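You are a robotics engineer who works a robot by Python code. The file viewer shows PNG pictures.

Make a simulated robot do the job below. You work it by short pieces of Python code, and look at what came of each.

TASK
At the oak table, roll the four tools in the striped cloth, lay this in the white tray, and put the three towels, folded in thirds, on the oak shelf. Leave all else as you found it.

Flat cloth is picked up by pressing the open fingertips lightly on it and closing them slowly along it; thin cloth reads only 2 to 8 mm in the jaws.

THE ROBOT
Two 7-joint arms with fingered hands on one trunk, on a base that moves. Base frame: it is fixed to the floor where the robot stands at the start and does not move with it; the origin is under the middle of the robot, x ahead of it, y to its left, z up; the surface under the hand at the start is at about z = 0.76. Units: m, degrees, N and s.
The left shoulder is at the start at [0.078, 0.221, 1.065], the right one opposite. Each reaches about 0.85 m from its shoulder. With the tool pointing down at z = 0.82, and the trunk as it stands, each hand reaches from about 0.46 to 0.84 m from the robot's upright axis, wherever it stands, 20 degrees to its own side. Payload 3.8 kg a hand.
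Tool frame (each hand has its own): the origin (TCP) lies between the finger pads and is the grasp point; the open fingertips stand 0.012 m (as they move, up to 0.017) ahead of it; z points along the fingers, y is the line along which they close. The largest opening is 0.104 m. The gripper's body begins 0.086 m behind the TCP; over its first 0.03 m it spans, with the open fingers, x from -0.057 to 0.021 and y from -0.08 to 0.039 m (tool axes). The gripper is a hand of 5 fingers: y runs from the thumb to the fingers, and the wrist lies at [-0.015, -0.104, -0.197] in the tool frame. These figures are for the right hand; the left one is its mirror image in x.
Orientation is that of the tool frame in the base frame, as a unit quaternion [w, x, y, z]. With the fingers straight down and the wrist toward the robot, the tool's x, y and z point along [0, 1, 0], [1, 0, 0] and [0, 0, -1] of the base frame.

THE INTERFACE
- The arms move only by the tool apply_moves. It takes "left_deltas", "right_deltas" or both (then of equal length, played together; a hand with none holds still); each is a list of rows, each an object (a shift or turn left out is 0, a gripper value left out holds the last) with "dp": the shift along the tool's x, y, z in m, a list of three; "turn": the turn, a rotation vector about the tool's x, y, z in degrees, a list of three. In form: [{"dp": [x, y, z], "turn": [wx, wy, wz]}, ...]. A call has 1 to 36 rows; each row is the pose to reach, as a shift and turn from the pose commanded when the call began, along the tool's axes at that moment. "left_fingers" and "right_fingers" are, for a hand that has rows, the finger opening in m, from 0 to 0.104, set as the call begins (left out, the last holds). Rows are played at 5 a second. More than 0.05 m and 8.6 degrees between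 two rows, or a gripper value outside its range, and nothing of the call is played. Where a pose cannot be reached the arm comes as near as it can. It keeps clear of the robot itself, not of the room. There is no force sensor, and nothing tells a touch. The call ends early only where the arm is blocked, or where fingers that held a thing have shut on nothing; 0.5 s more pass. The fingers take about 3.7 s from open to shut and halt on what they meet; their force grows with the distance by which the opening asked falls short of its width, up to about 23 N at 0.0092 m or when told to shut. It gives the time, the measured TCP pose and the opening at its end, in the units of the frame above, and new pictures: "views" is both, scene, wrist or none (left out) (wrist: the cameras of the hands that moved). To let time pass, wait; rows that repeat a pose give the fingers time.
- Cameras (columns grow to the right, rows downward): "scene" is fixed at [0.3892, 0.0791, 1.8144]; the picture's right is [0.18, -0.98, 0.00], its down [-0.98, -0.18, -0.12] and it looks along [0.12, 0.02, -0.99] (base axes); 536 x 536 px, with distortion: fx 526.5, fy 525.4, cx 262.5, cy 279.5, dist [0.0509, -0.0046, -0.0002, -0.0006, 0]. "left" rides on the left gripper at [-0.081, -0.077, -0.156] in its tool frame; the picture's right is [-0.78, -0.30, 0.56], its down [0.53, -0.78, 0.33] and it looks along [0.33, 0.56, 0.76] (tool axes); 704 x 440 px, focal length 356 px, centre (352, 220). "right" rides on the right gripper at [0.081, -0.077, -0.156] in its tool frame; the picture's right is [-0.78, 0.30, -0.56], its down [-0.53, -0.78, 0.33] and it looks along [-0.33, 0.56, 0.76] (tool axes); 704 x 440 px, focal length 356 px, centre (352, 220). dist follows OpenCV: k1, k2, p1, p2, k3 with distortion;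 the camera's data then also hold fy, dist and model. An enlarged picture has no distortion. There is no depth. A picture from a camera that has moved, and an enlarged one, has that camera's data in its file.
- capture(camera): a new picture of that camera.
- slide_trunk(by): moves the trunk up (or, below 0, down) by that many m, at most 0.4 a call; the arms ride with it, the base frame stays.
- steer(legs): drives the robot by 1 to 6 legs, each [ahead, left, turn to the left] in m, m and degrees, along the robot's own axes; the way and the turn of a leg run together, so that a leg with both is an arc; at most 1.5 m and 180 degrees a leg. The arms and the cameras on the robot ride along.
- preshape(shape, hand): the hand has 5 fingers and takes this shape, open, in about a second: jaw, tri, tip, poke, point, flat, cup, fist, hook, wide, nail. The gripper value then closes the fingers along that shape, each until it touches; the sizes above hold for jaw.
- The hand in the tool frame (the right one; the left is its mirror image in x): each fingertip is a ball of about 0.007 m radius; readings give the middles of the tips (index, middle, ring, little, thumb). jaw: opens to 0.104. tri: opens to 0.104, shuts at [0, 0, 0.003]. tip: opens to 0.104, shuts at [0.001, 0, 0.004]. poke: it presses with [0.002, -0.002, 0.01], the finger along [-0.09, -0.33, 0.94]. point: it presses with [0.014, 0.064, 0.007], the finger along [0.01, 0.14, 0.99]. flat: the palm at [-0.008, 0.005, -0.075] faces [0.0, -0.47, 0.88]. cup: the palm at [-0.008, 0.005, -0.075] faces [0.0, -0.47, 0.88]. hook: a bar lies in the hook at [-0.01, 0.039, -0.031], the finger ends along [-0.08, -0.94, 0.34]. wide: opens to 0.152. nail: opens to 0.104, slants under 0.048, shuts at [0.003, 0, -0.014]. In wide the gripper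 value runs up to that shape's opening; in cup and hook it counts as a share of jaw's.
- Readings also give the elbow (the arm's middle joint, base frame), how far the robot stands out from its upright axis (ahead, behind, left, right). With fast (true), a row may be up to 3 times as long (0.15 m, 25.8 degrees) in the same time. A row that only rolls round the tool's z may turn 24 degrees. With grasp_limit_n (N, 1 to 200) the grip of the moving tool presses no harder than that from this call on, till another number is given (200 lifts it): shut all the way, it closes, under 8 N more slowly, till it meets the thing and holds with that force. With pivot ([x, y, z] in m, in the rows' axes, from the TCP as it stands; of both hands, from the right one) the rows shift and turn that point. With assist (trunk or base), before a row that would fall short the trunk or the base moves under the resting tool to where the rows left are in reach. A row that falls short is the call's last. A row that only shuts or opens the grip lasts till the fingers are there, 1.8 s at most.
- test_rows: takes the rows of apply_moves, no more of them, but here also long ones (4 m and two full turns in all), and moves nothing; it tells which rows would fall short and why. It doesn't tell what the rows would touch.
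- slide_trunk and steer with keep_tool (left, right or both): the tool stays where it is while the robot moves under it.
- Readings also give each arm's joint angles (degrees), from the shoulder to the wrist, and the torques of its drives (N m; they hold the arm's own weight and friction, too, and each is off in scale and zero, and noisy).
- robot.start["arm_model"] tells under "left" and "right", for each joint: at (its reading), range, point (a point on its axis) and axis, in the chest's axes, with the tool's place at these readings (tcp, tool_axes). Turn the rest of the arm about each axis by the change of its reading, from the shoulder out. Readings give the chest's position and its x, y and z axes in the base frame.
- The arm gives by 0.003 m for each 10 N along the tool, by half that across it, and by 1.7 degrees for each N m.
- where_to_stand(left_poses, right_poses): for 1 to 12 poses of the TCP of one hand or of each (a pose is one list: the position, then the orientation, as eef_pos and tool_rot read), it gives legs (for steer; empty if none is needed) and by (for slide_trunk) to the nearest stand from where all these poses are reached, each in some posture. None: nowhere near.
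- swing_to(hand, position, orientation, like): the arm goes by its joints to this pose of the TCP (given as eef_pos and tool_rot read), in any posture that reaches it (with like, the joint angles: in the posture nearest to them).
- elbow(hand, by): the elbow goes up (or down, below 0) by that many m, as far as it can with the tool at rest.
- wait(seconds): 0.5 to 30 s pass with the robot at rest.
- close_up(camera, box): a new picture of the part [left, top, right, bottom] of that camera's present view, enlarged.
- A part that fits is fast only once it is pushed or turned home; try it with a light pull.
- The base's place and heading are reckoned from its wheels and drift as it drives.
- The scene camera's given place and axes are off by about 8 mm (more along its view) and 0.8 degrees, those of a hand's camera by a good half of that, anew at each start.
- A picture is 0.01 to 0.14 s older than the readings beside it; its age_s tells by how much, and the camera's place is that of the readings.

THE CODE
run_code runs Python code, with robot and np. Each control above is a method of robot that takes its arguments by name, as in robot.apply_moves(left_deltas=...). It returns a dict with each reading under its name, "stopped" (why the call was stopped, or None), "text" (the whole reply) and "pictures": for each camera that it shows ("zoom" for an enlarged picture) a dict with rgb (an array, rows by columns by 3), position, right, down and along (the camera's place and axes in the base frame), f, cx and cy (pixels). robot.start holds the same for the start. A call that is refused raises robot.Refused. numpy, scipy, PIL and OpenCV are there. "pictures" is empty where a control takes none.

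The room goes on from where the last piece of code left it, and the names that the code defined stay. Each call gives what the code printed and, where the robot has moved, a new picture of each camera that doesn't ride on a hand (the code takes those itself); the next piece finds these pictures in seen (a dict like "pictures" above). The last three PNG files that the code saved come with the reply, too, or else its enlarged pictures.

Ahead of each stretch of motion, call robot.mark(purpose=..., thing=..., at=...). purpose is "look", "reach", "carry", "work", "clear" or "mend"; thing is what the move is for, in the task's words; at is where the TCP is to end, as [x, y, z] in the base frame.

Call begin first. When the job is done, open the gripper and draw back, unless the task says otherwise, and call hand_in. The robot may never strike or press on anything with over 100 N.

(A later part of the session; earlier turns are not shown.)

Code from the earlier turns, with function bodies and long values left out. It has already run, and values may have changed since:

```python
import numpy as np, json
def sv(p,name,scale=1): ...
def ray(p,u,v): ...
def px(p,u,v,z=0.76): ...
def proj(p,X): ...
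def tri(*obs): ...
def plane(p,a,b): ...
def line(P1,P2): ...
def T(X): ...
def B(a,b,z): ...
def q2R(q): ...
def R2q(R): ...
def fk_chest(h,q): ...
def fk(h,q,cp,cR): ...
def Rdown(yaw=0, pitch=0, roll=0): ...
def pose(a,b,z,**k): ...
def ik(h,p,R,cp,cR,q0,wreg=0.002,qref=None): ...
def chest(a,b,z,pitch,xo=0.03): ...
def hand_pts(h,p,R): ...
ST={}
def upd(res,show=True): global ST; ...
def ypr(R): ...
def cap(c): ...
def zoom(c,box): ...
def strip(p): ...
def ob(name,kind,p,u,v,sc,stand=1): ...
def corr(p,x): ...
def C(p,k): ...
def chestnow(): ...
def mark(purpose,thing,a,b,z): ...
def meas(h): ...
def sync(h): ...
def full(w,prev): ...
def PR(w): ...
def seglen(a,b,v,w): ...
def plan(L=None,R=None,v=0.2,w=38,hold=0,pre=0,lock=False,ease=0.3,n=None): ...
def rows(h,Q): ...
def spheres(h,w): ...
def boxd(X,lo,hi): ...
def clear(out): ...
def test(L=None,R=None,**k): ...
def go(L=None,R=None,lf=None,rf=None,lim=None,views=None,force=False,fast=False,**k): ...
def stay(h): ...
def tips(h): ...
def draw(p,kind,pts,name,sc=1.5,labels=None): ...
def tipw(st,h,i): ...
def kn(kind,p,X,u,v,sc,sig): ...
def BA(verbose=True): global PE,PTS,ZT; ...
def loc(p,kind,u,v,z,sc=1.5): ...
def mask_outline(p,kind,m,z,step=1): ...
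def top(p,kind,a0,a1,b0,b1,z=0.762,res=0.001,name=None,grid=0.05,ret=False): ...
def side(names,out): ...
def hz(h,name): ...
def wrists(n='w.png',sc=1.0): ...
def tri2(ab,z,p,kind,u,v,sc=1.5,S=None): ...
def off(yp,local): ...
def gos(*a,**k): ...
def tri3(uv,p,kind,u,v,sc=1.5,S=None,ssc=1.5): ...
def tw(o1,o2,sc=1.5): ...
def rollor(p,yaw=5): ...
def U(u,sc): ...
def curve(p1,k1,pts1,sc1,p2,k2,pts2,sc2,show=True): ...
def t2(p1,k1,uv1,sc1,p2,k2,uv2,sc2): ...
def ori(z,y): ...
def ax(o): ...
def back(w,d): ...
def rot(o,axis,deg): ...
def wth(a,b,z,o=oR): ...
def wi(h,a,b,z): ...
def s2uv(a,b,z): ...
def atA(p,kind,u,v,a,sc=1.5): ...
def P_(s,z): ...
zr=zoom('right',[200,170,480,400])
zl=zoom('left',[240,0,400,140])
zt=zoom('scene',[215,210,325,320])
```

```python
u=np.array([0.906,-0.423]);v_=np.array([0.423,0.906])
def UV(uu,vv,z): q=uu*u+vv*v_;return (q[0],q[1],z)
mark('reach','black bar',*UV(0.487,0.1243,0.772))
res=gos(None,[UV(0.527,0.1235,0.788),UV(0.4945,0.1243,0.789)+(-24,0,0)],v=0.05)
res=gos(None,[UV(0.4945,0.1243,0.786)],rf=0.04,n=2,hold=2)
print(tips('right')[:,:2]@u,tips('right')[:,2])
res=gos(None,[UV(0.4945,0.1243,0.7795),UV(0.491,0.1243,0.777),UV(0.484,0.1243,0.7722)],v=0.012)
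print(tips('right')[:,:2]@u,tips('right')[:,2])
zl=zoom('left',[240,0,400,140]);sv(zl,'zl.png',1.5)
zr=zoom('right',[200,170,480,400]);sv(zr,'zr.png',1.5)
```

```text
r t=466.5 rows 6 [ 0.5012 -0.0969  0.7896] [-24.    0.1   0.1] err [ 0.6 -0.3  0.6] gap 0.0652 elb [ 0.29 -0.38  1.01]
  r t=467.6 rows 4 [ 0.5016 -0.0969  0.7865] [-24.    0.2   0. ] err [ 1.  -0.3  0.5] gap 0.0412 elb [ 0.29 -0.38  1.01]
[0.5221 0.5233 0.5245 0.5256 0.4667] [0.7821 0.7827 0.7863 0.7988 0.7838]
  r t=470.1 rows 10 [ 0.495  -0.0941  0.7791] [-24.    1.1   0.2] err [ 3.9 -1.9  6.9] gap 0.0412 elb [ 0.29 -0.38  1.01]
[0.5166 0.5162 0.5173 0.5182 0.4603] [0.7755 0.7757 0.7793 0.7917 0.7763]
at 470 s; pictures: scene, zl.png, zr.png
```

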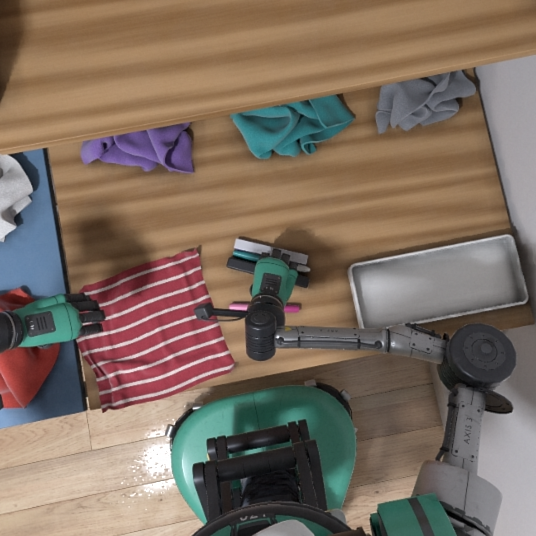

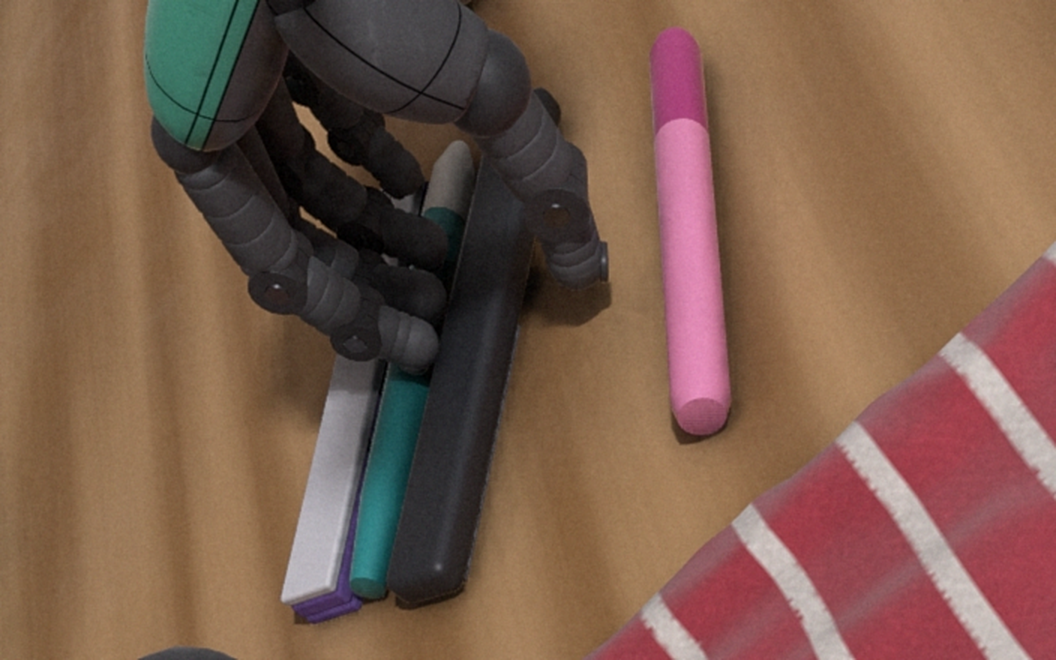

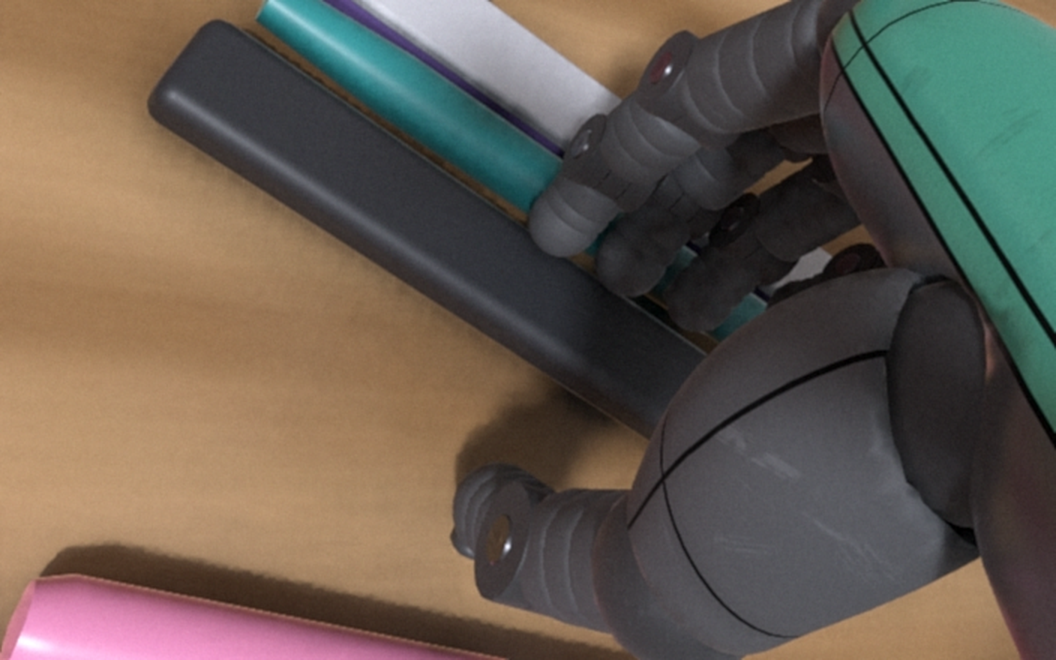

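```python
res=gos(None,[UV(0.487,0.1243,0.7785),UV(0.482,0.1243,0.7778),UV(0.479,0.1243,0.7725)],v=0.012,rf=0.03)
print(tips('right')[:,:2]@u,tips('right')[:,2])
zl=zoom('left',[240,0,400,140]);sv(zl,'zl0.png',1.5)
if meas('right')[2]<0.7755:
    res=gos(None,stay('right'),rf=0.0,lim=8,n=2,hold=2)
    print(np.array(ST['right_fingertips']))
zl=zoom('left',[240,0,400,140]);sv(zl,'zl.png',1.5)
zt=zoom('scene',[215,210,325,320])
top(zt,'scene',0.41,0.61,-0.21,0.02,z=0.772,res=0.0002,name='t.png',grid=0.01)
```

```text
r t=472.6 rows 10 [ 0.4897 -0.0918  0.7788] [-24.    0.9   0.1] err [ 3.2 -1.8  6.3] gap 0.0312 elb [ 0.29 -0.37  1.01]
[0.5051 0.5045 0.5047 0.5079 0.4598] [0.7753 0.7756 0.7787 0.7913 0.7751]
at 473 s; pictures: scene, zl0.png, zl.png, t.png
```

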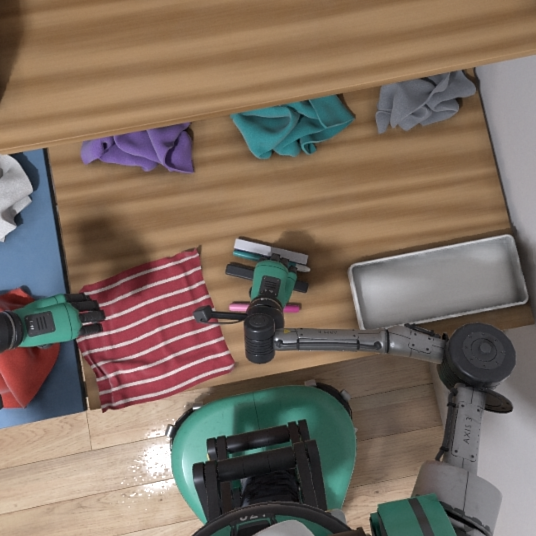

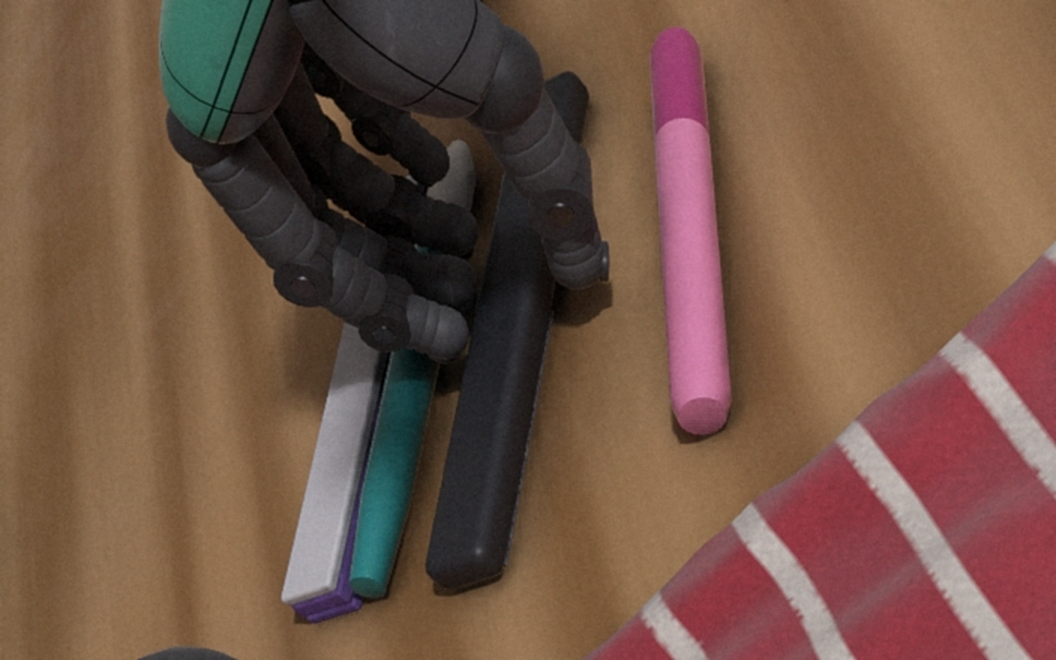

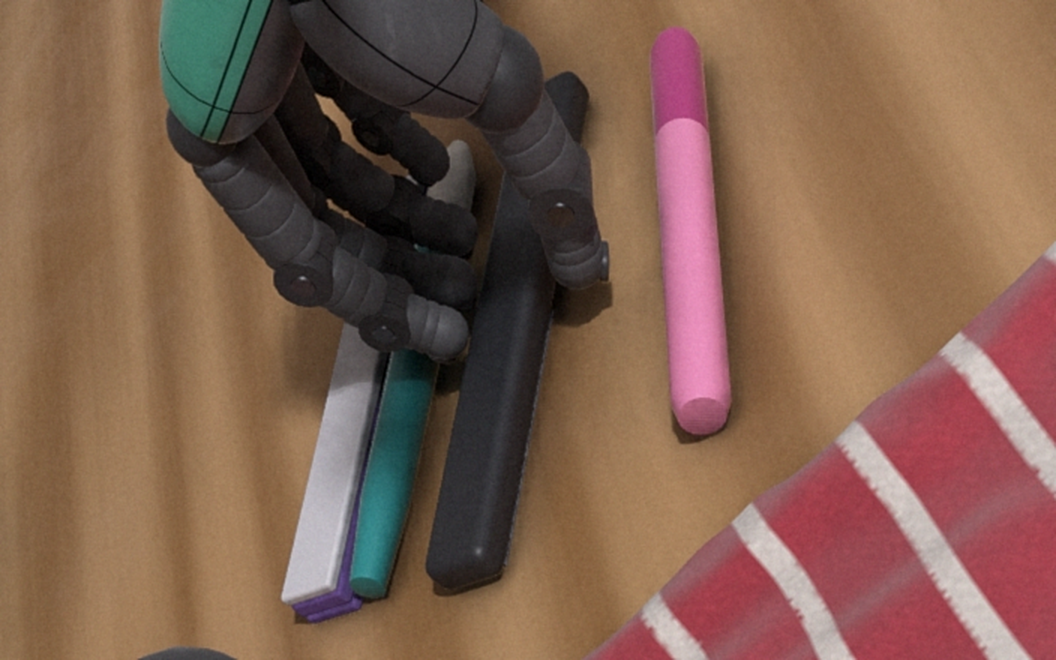

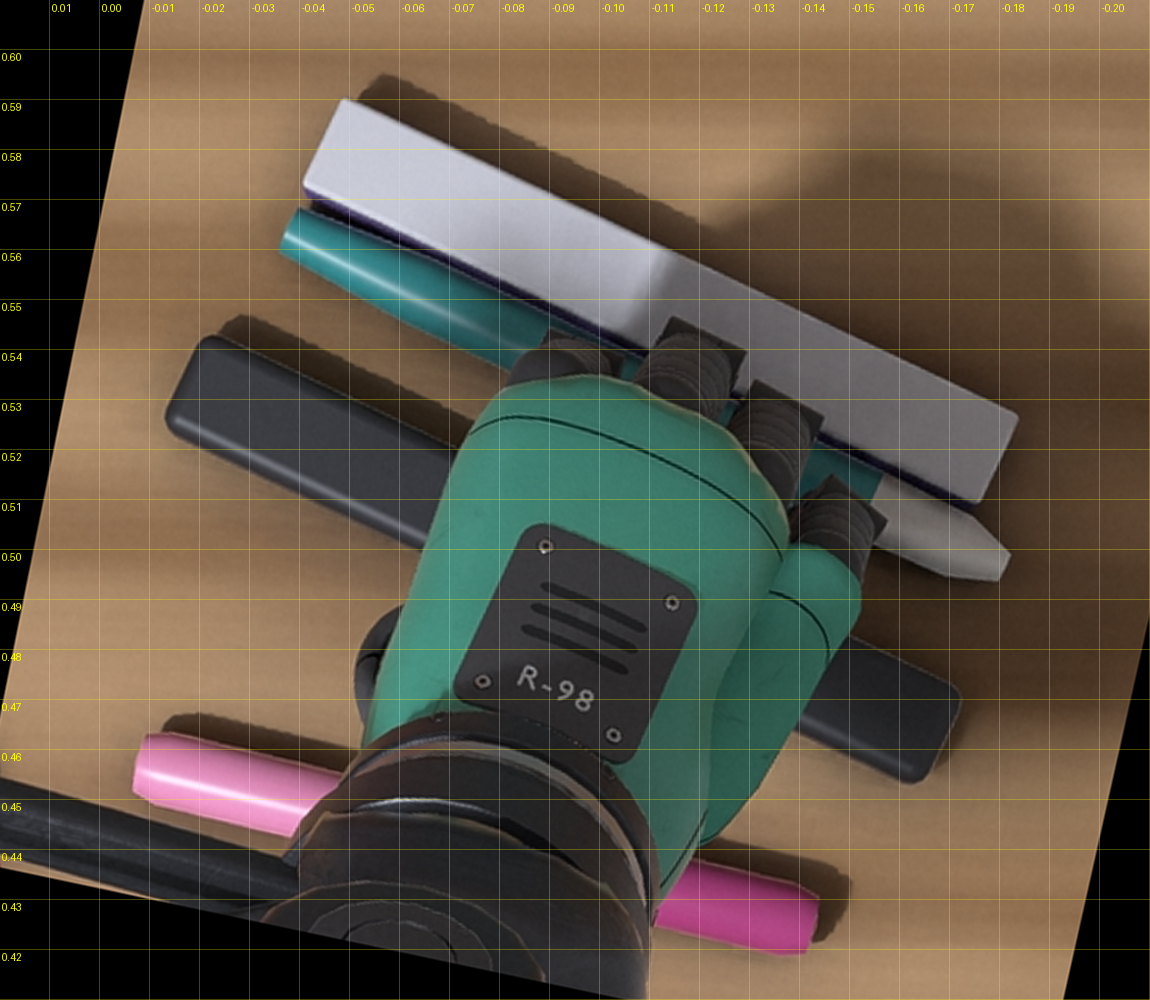

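```python
res=gos(None,[UV(0.484,0.1243,0.7805),UV(0.4875,0.1243,0.7785),UV(0.4875,0.1243,0.7722)],v=0.015)
print(tips('right')[:,:2]@u,tips('right')[:,2])
if meas('right')[2]<0.7745:
    res=gos(None,stay('right'),rf=0.0,lim=9,n=2,hold=2)
    print(np.array(ST['right_fingertips']))
zl=zoom('left',[240,0,400,140]);sv(zl,'zl.png',1.5)
zt=zoom('scene',[215,210,325,320])
top(zt,'scene',0.41,0.61,-0.21,0.02,z=0.772,res=0.0002,name='t.png',grid=0.01)
zs=zoom('scene',[30,220,250,440])
top(zs,'scene',0.28,0.62,-0.02,0.34,z=0.762,res=0.0004,name='t2.png',grid=0.02)
```

```text
r t=474.8 rows 9 [ 0.4952 -0.0944  0.7721] [-24.    0.1  -0.1] err [ 0.9 -0.8 -0.1] gap 0.0296 elb [ 0.29 -0.38  1.01]
[0.5098 0.5104 0.5108 0.5141 0.4658] [0.7681 0.768  0.7718 0.7844 0.7688]
  r t=476.4 rows 4 [ 0.4951 -0.0942  0.7721] [-24.    0.1  -0.1] err [ 0.9 -0.6 -0.1] gap 0.0168 elb [ 0.29 -0.38  1.01]
[[ 0.0066  0.0155  0.0045]
 [-0.0105  0.0142  0.0038]
 [-0.0276  0.0118  0.0008]
 [-0.0429  0.0118 -0.0129]
 [ 0.0008 -0.0171  0.003 ]]
at 476 s; pictures: scene, zl.png, t.png, t2.png
```

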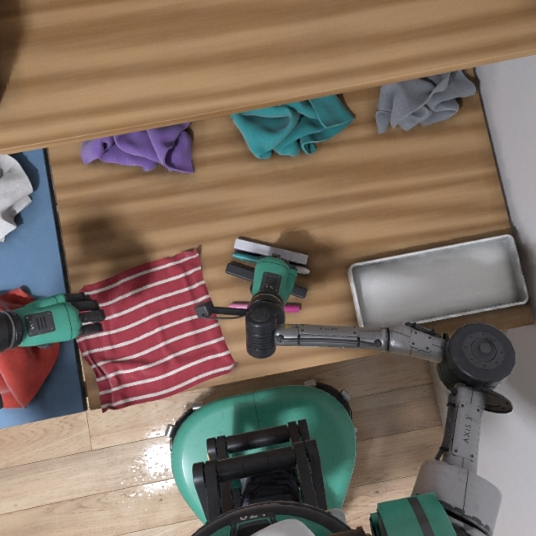

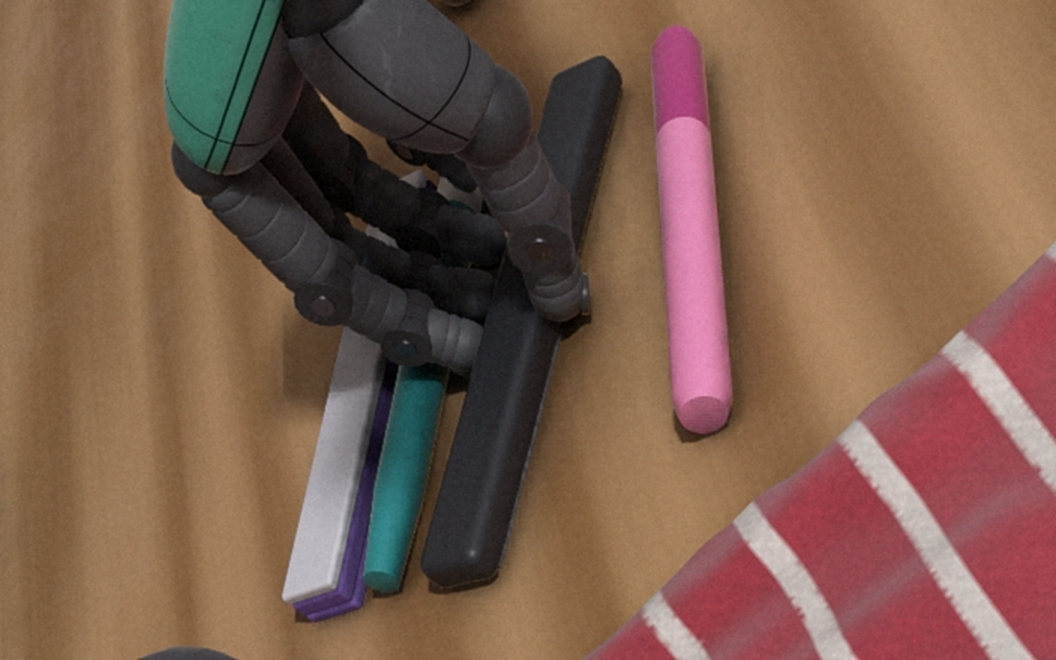

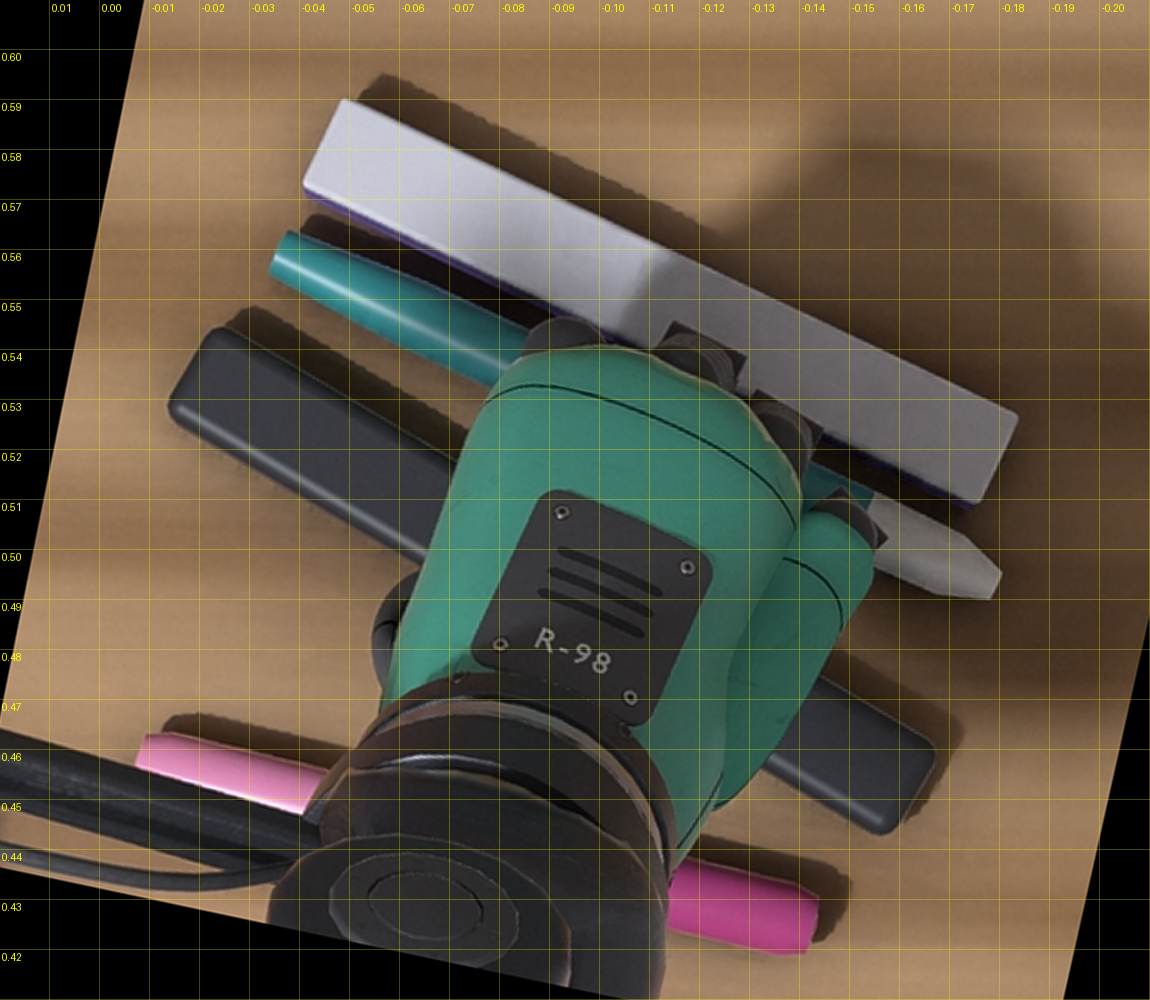

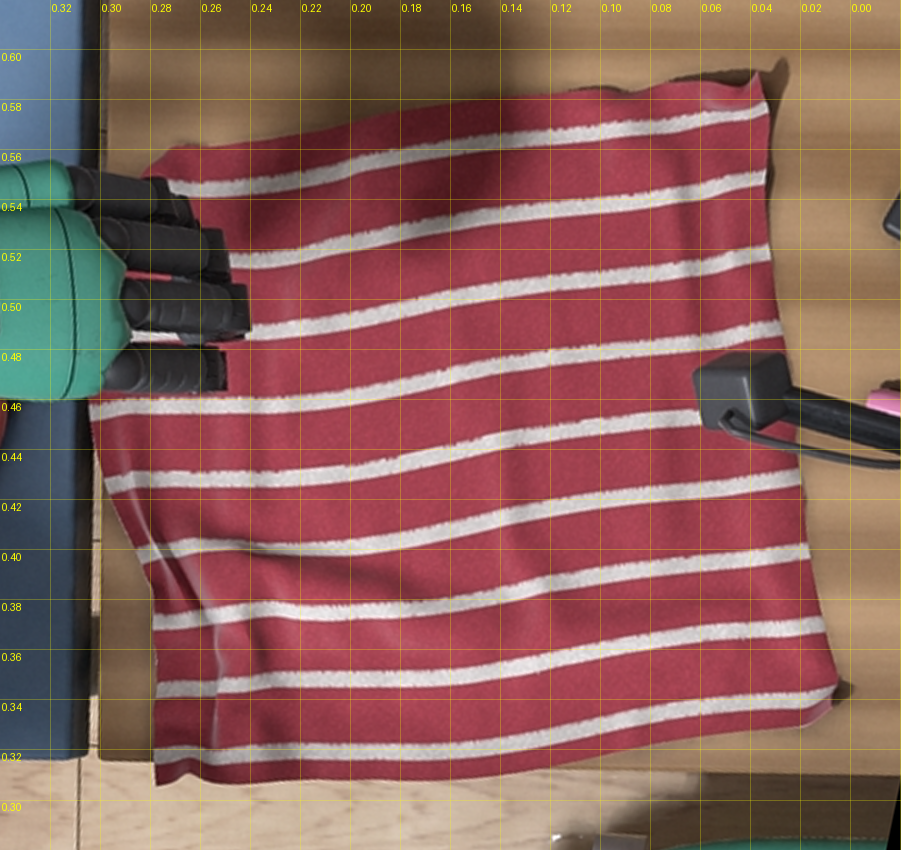

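```python
R1=[(0.495,-0.09,0.795),(0.475,0.05,0.815,0,0,0),(0.4655,0.148,0.795,13,0,0),(0.4653,0.1533,0.7738,13.7,0,0)]
L1=[(0.52,0.375,0.885,-85,0,0)]
t=test(L1,R1)
mark('carry','black bar',0.4653,0.1533,0.774)
if 'every row' in t['text']:
    res=gos(L1,R1,v=0.14)
    zs=zoom('scene',[60,230,220,390])
    top(zs,'scene',0.38,0.62,0.02,0.30,z=0.768,res=0.0003,name='t2.png',grid=0.01)
    pl=cap('left');sv(pl,'l.png',1.5)
```

```text
10 rows {'shelf': 0.119, 'wall': 0.347, 'hands': 0.108}
every row is in reach
left fingertips at the last pose, as now bent (base frame): [[0.356, 0.508, 0.883], [0.371, 0.515, 0.883], [0.387, 0.522, 0.887], [0.401, 0.527, 0.899], [0.335, 0.564, 0.884]]
right fingertips at the last pose, as now bent (base frame): [[0.388, 0.325, 0.77], [0.397, 0.31, 0.77], [0.405, 0.295, 0.774], [0.413, 0.282, 0.786], [0.364, 0.302, 0.771]]
  l t=479.3 rows 12 [0.5193 0.3747 0.8858] [-85.3   0.1   0.1] err [-0.7 -0.3  0.8] gap 0.0444 elb [0.2  0.47 1.16]
  r t=479.3 rows 12 [0.4658 0.1526 0.7734] [13.9 -0.  -0.2] err [ 0.5 -0.7 -0.4] gap 0.016 elb [ 0.33 -0.21  1.  ]
at 479 s; pictures: scene, t2.png, l.png
```

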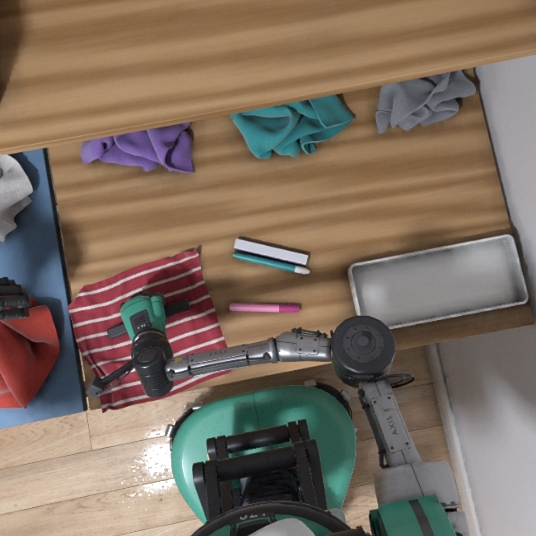

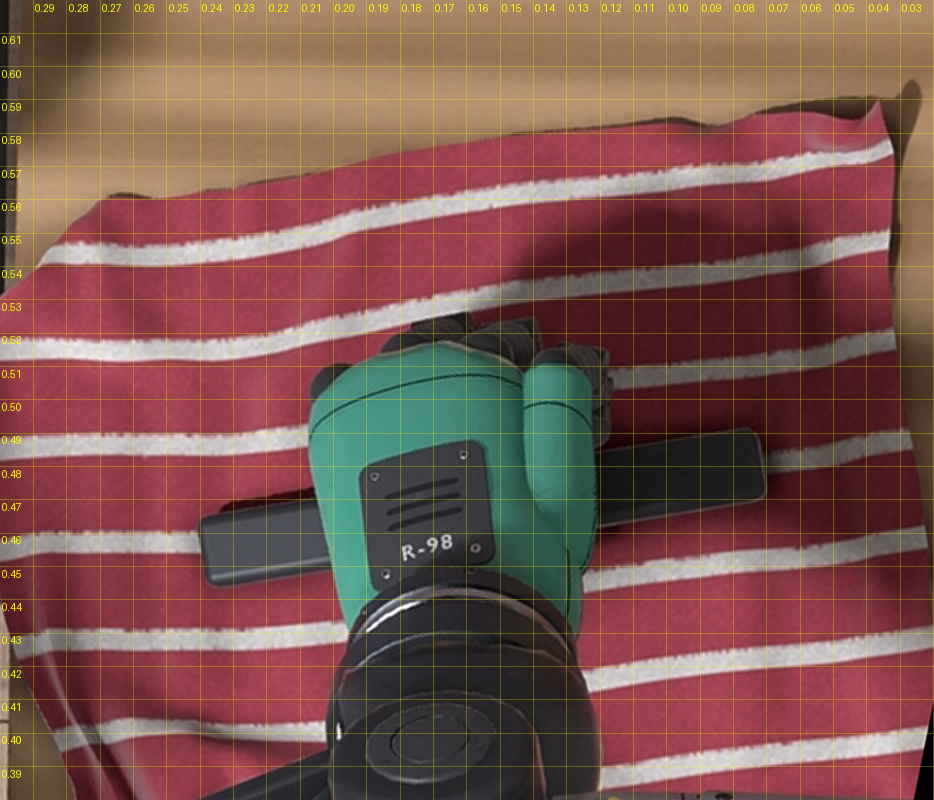

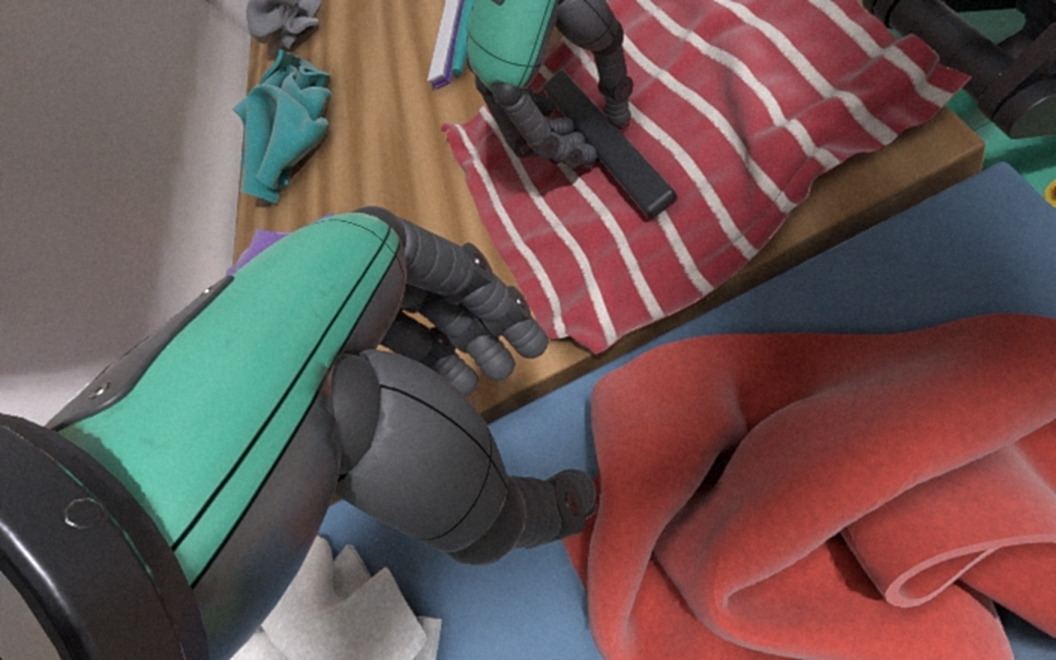

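```python
res=gos(None,stay('right'),rf=0.03,n=1)
mark('reach','purple bar',*UV(0.546,0.1285,0.772))
R1=[(0.4655,0.152,0.797),(0.51,0.0,0.82,-5,0,0),UV(0.5535,0.1285,0.80)+(-22,0,0),UV(0.5535,0.1285,0.785)+(-22,0,0)]
res=gos(None,R1,v=0.16,rf=0.028)
print(tips('right')[:,:2]@u,tips('right')[:,2])
pr=cap('right');sv(pr,'r.png',1.5)
top(pr,'right',0.47,0.62,-0.15,0.0,z=0.7685,res=0.0002,name='t.png',grid=0.01)
zs=zoom('scene',[60,230,220,390])
top(zs,'scene',0.38,0.62,0.02,0.30,z=0.77,res=0.0003,name='t2.png',grid=0.01)
```

```text
r t=480.4 rows 1 [0.4658 0.1523 0.7737] [13.9  0.1 -0.2] err [ 0.5 -1.  -0.1] gap 0.028 elb [ 0.33 -0.21  1.  ]
  r t=483.4 rows 12 [ 0.5566 -0.1188  0.7853] [-21.8   0.1  -0.1] err [ 0.8 -1.1  0.3] gap 0.0272 elb [ 0.29 -0.38  1.02]
[0.5758 0.575  0.5781 0.5798 0.533 ] [0.7809 0.7806 0.7847 0.7984 0.7821]
at 483 s; pictures: scene, r.png, t.png, t2.png
```

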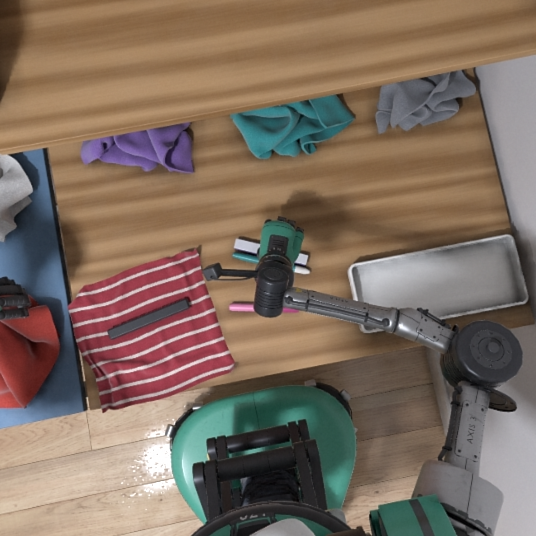

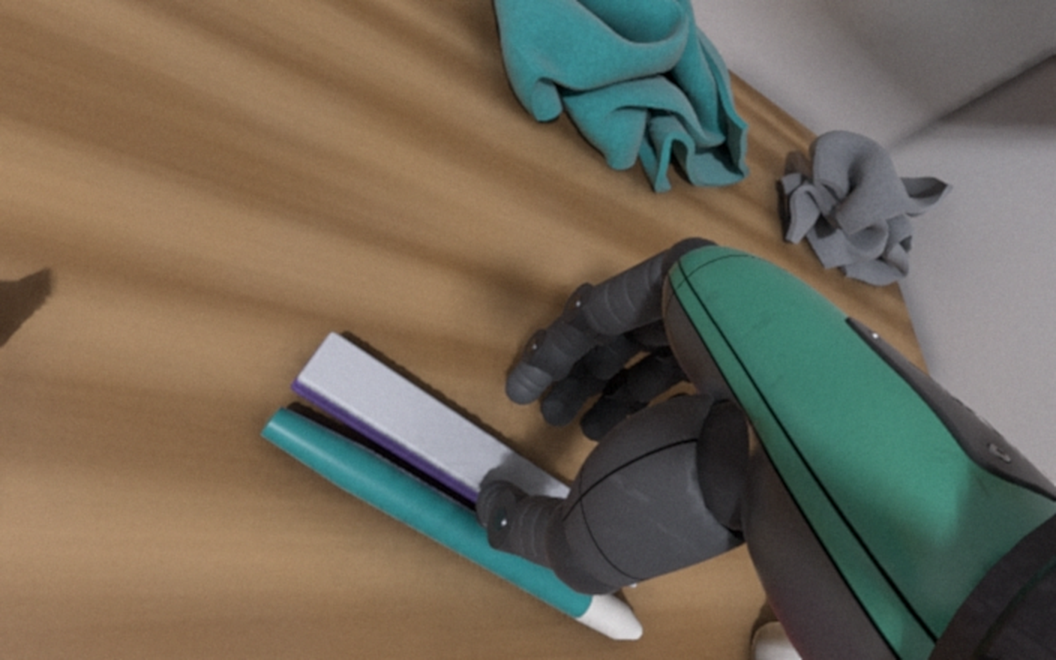

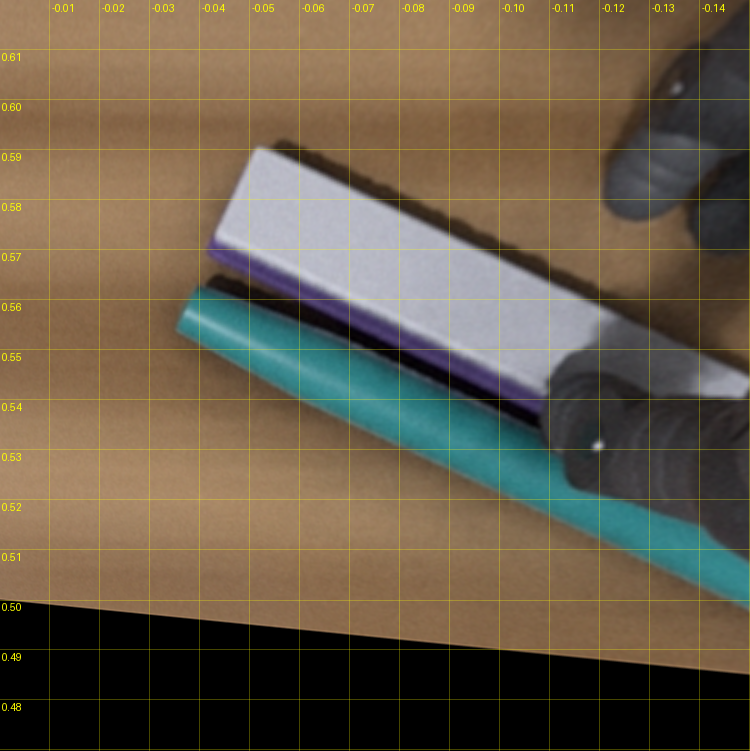

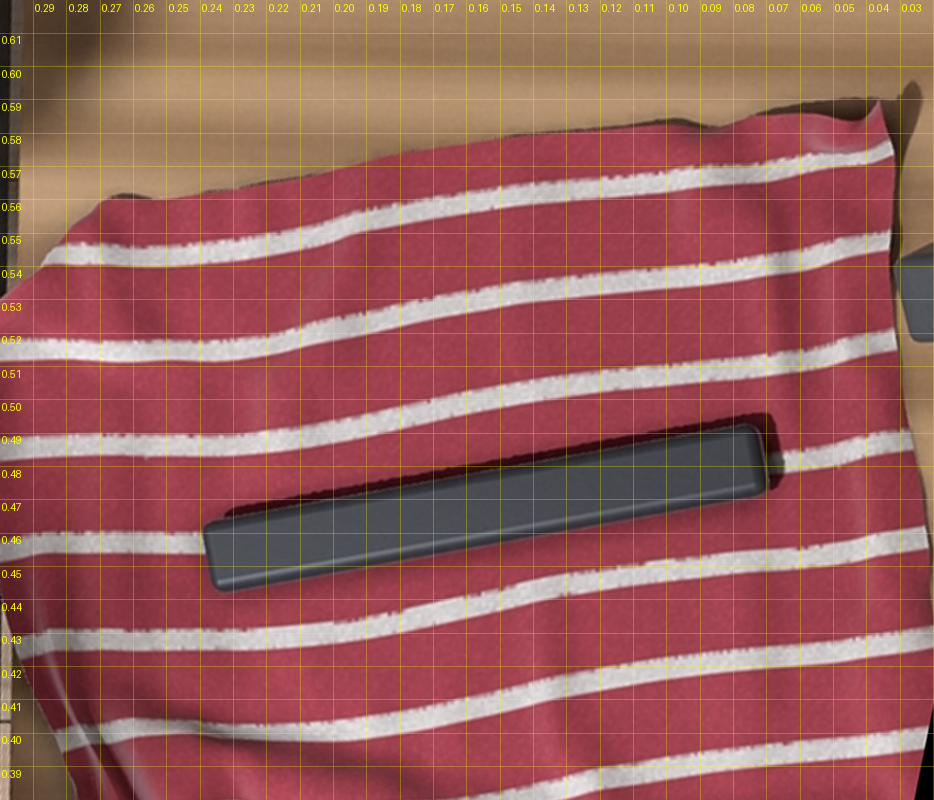

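```python
res=gos(None,[UV(0.552,0.1285,0.7788),UV(0.5455,0.1285,0.778),UV(0.549,0.1285,0.775),UV(0.549,0.1285,0.7708)+(-21,1,0)],v=0.015)
print(tips('right')[:,:2]@u,tips('right')[:,2])
if meas('right')[2]<0.773:
    res=gos(None,[UV(0.547,0.1285,0.7708)],rf=0.0,lim=9,n=2,hold=2)
    print(np.array(ST['right_fingertips']))
zt=zoom('scene',[215,210,325,320])
top(zt,'scene',0.41,0.61,-0.21,0.02,z=0.772,res=0.0002,name='t.png',grid=0.01)
```

```text
r t=485.4 rows 9 [ 0.5527 -0.1164  0.7717] [-20.7   1.1   0.1] err [ 1.  -0.5  0.9] gap 0.0272 elb [ 0.29 -0.38  1.01]
[0.5712 0.5708 0.5741 0.5758 0.5285] [0.7677 0.7674 0.7714 0.7851 0.7681]
  r t=486.7 rows 4 [ 0.5507 -0.116   0.7711] [-20.7   1.1   0.1] err [ 0.8 -1.   0.3] gap 0.012 elb [ 0.29 -0.38  1.01]
[[ 0.0066  0.0142  0.0053]
 [-0.0113  0.0122  0.0035]
 [-0.0271  0.0117 -0.0002]
 [-0.0434  0.01   -0.0117]
 [ 0.0011 -0.0144  0.0026]]
at 487 s; pictures: scene, t.png
```

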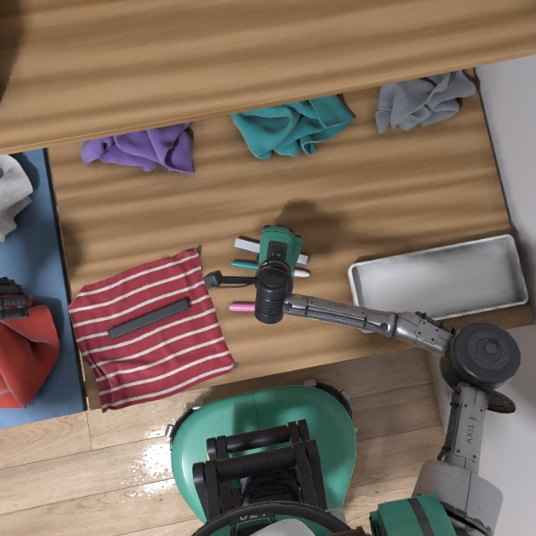

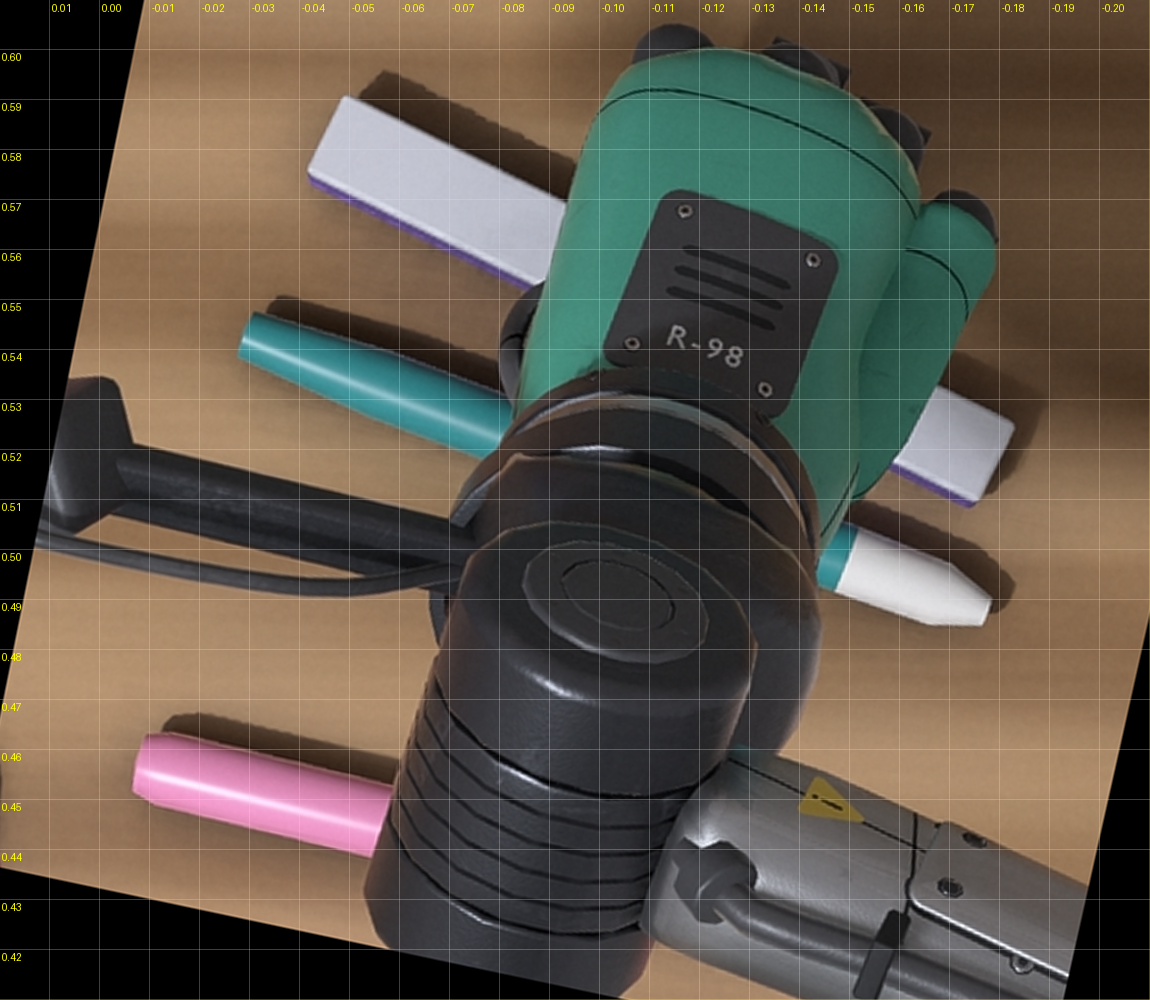

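```python
mark('carry','purple bar',0.492,0.155,0.783)
R1=[(0.55,-0.112,0.79),(0.525,0.02,0.80,0,0,0),(0.495,0.15,0.793,14,0,0),(0.492,0.154,0.7865,15.3,0,0)]
res=gos(None,R1,v=0.12)
print(np.array(ST['right_fingertips']),tips('right'))
zs=zoom('scene',[90,250,210,370])
top(zs,'scene',0.42,0.56,0.04,0.27,z=0.78,res=0.0002,name='t2.png',grid=0.01)
zl=zoom('left',[330,30,522,150]);sv(zl,'zl.png',1.5)
zr=zoom('right',[160,150,480,350]);sv(zr,'zr.png',1.5)
```

```text
r t=490.1 rows 14 [0.4917 0.1532 0.7858] [15.5  0.1  0.2] err [-0.3 -0.8 -0.7] gap 0.0128 elb [ 0.34 -0.21  1.01]
[[ 0.0062  0.0137  0.0043]
 [-0.0113  0.0122  0.0035]
 [-0.0271  0.0117 -0.0002]
 [-0.0434  0.01   -0.0117]
 [-0.0004 -0.0153  0.0031]] [[0.5032 0.1628 0.7815]
 [0.5064 0.1455 0.7823]
 [0.5102 0.1302 0.7859]
 [0.5129 0.114  0.7974]
 [0.477  0.1487 0.7827]]
at 490 s; pictures: scene, t2.png, zl.png, zr.png
```

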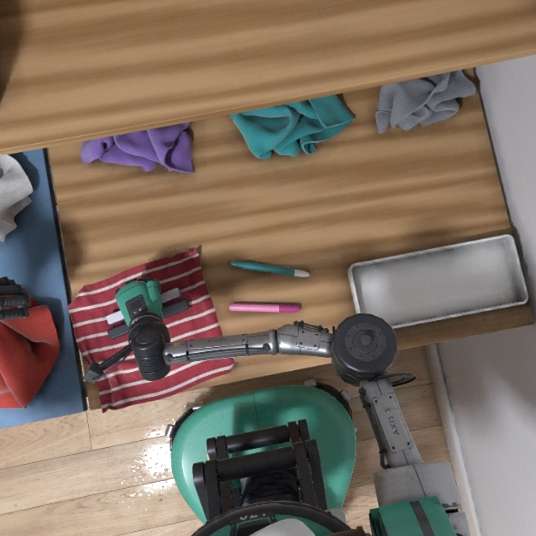

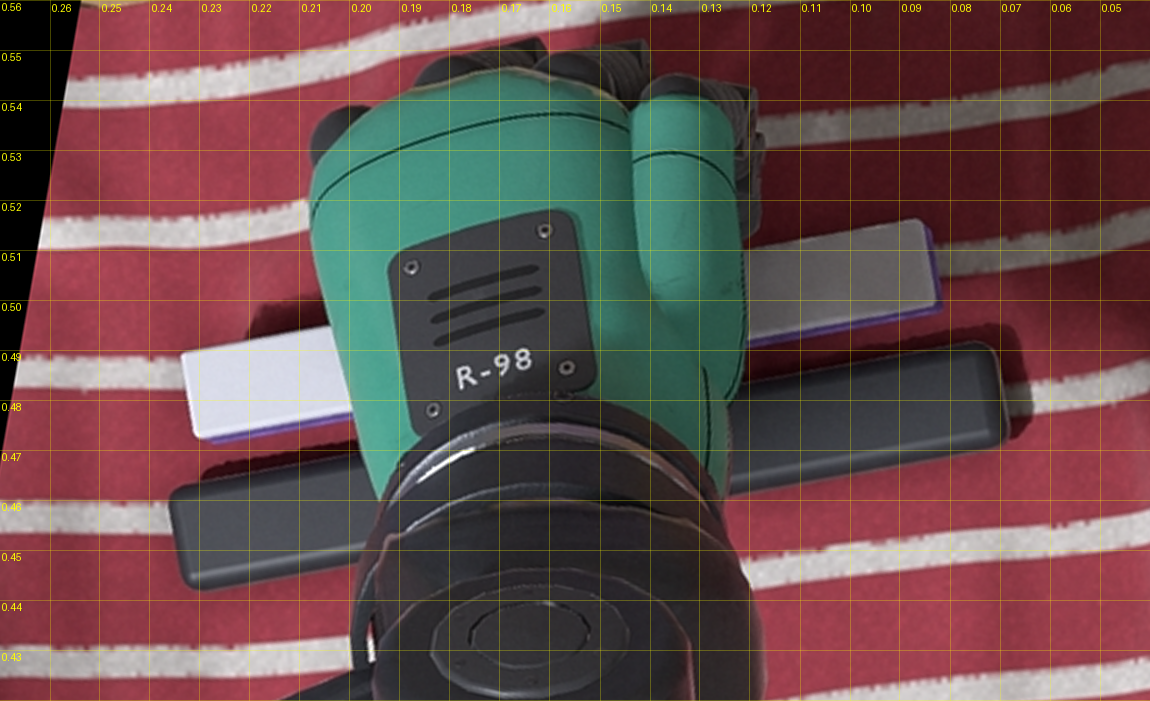

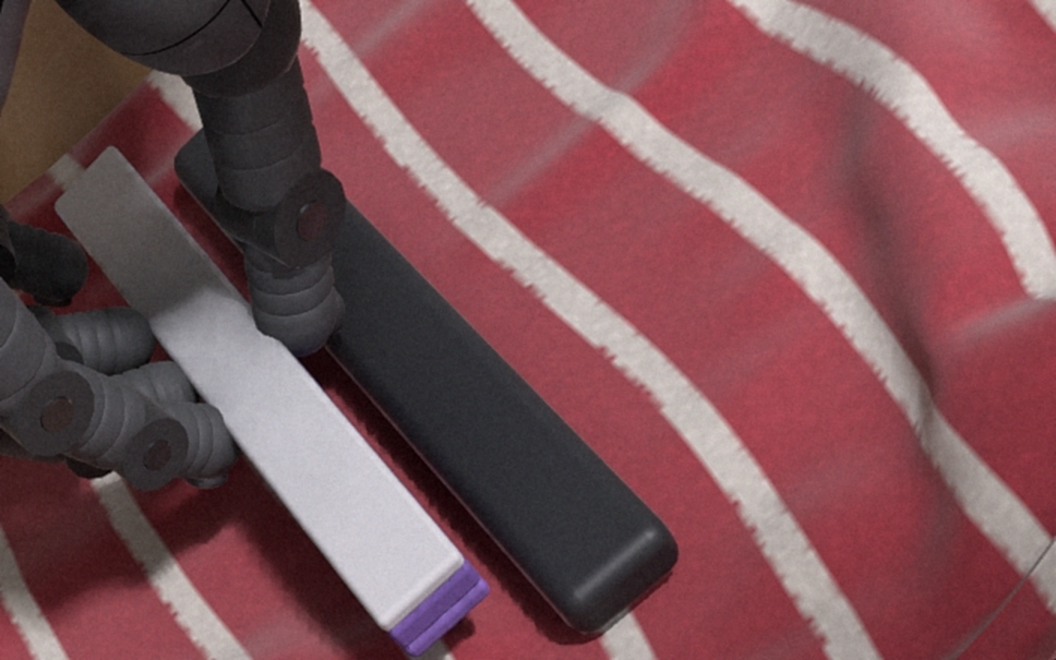

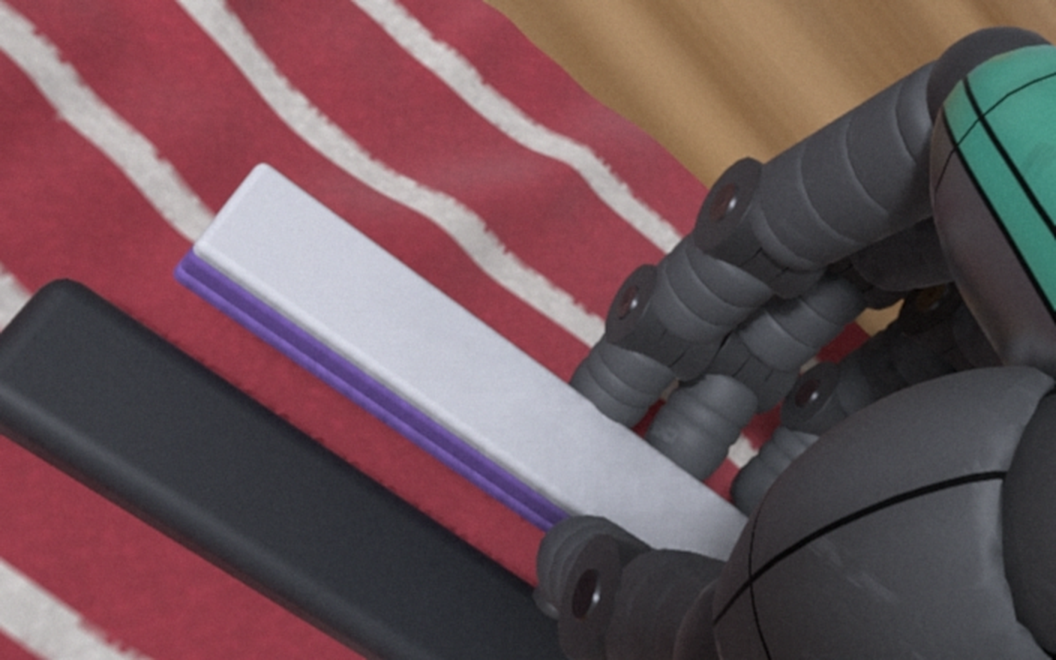

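```python
res=gos(None,[(0.490,0.152,0.7848,15.2,-3,0)],v=0.02)
res=gos(None,stay('right'),rf=0.03,n=1)
# teal: ends (0.543,-0.029),(0.487,-0.177)
d=np.degrees(np.arctan2(-(0.543-0.487),0.148));print(d)
g=(0.515-0.0012+0.001,-0.103-0.0055+0.003,0.7706,-17,0,0)
mark('reach','teal pen',*g[:3])
res=gos(None,[(0.492,0.15,0.803),(0.51,0.0,0.815,-5,0,0),(g[0],g[1]+0.004,0.795,-16,0,0),g],v=0.15)
res=gos(None,stay('right'),rf=0.0,lim=8,n=2,hold=3)
print(np.array(ST['right_fingertips']))
zt=zoom('scene',[215,210,325,320])
top(zt,'scene',0.41,0.61,-0.21,0.02,z=0.768,res=0.0002,name='t.png',grid=0.01)
zs=zoom('scene',[90,250,210,370])
top(zs,'scene',0.42,0.56,0.04,0.27,z=0.773,res=0.0002,name='t2.png',grid=0.01)
zl=zoom('left',[330,30,522,150]);sv(zl,'zl.png',1.5)
```

```text
r t=491.1 rows 3 [0.4902 0.1517 0.7841] [15.6 -2.7 -0.3] err [ 0.2 -0.3 -0.7] gap 0.0128 elb [ 0.34 -0.21  1.01]
  r t=492.4 rows 1 [0.4904 0.1515 0.784 ] [15.6 -2.7 -0.3] err [ 0.4 -0.5 -0.8] gap 0.03 elb [ 0.34 -0.21  1.01]
-20.72555886556056
  r t=495.3 rows 12 [ 0.515  -0.1066  0.7711] [-17.    0.3   0.1] err [ 0.2 -1.1  0.5] gap 0.03 elb [ 0.28 -0.39  1.02]
  r t=497.4 rows 5 [ 0.5152 -0.1065  0.7711] [-16.9   0.3  -0. ] err [ 0.4 -1.   0.5] gap 0.0096 elb [ 0.28 -0.39  1.02]
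[[ 0.0061  0.0129  0.0039]
 [-0.0106  0.0111  0.0039]
 [-0.0275  0.0057 -0.0008]
 [-0.0423  0.008  -0.0128]
 [ 0.0009 -0.0119  0.0031]]
at 497 s; pictures: scene, t.png, t2.png, zl.png
```

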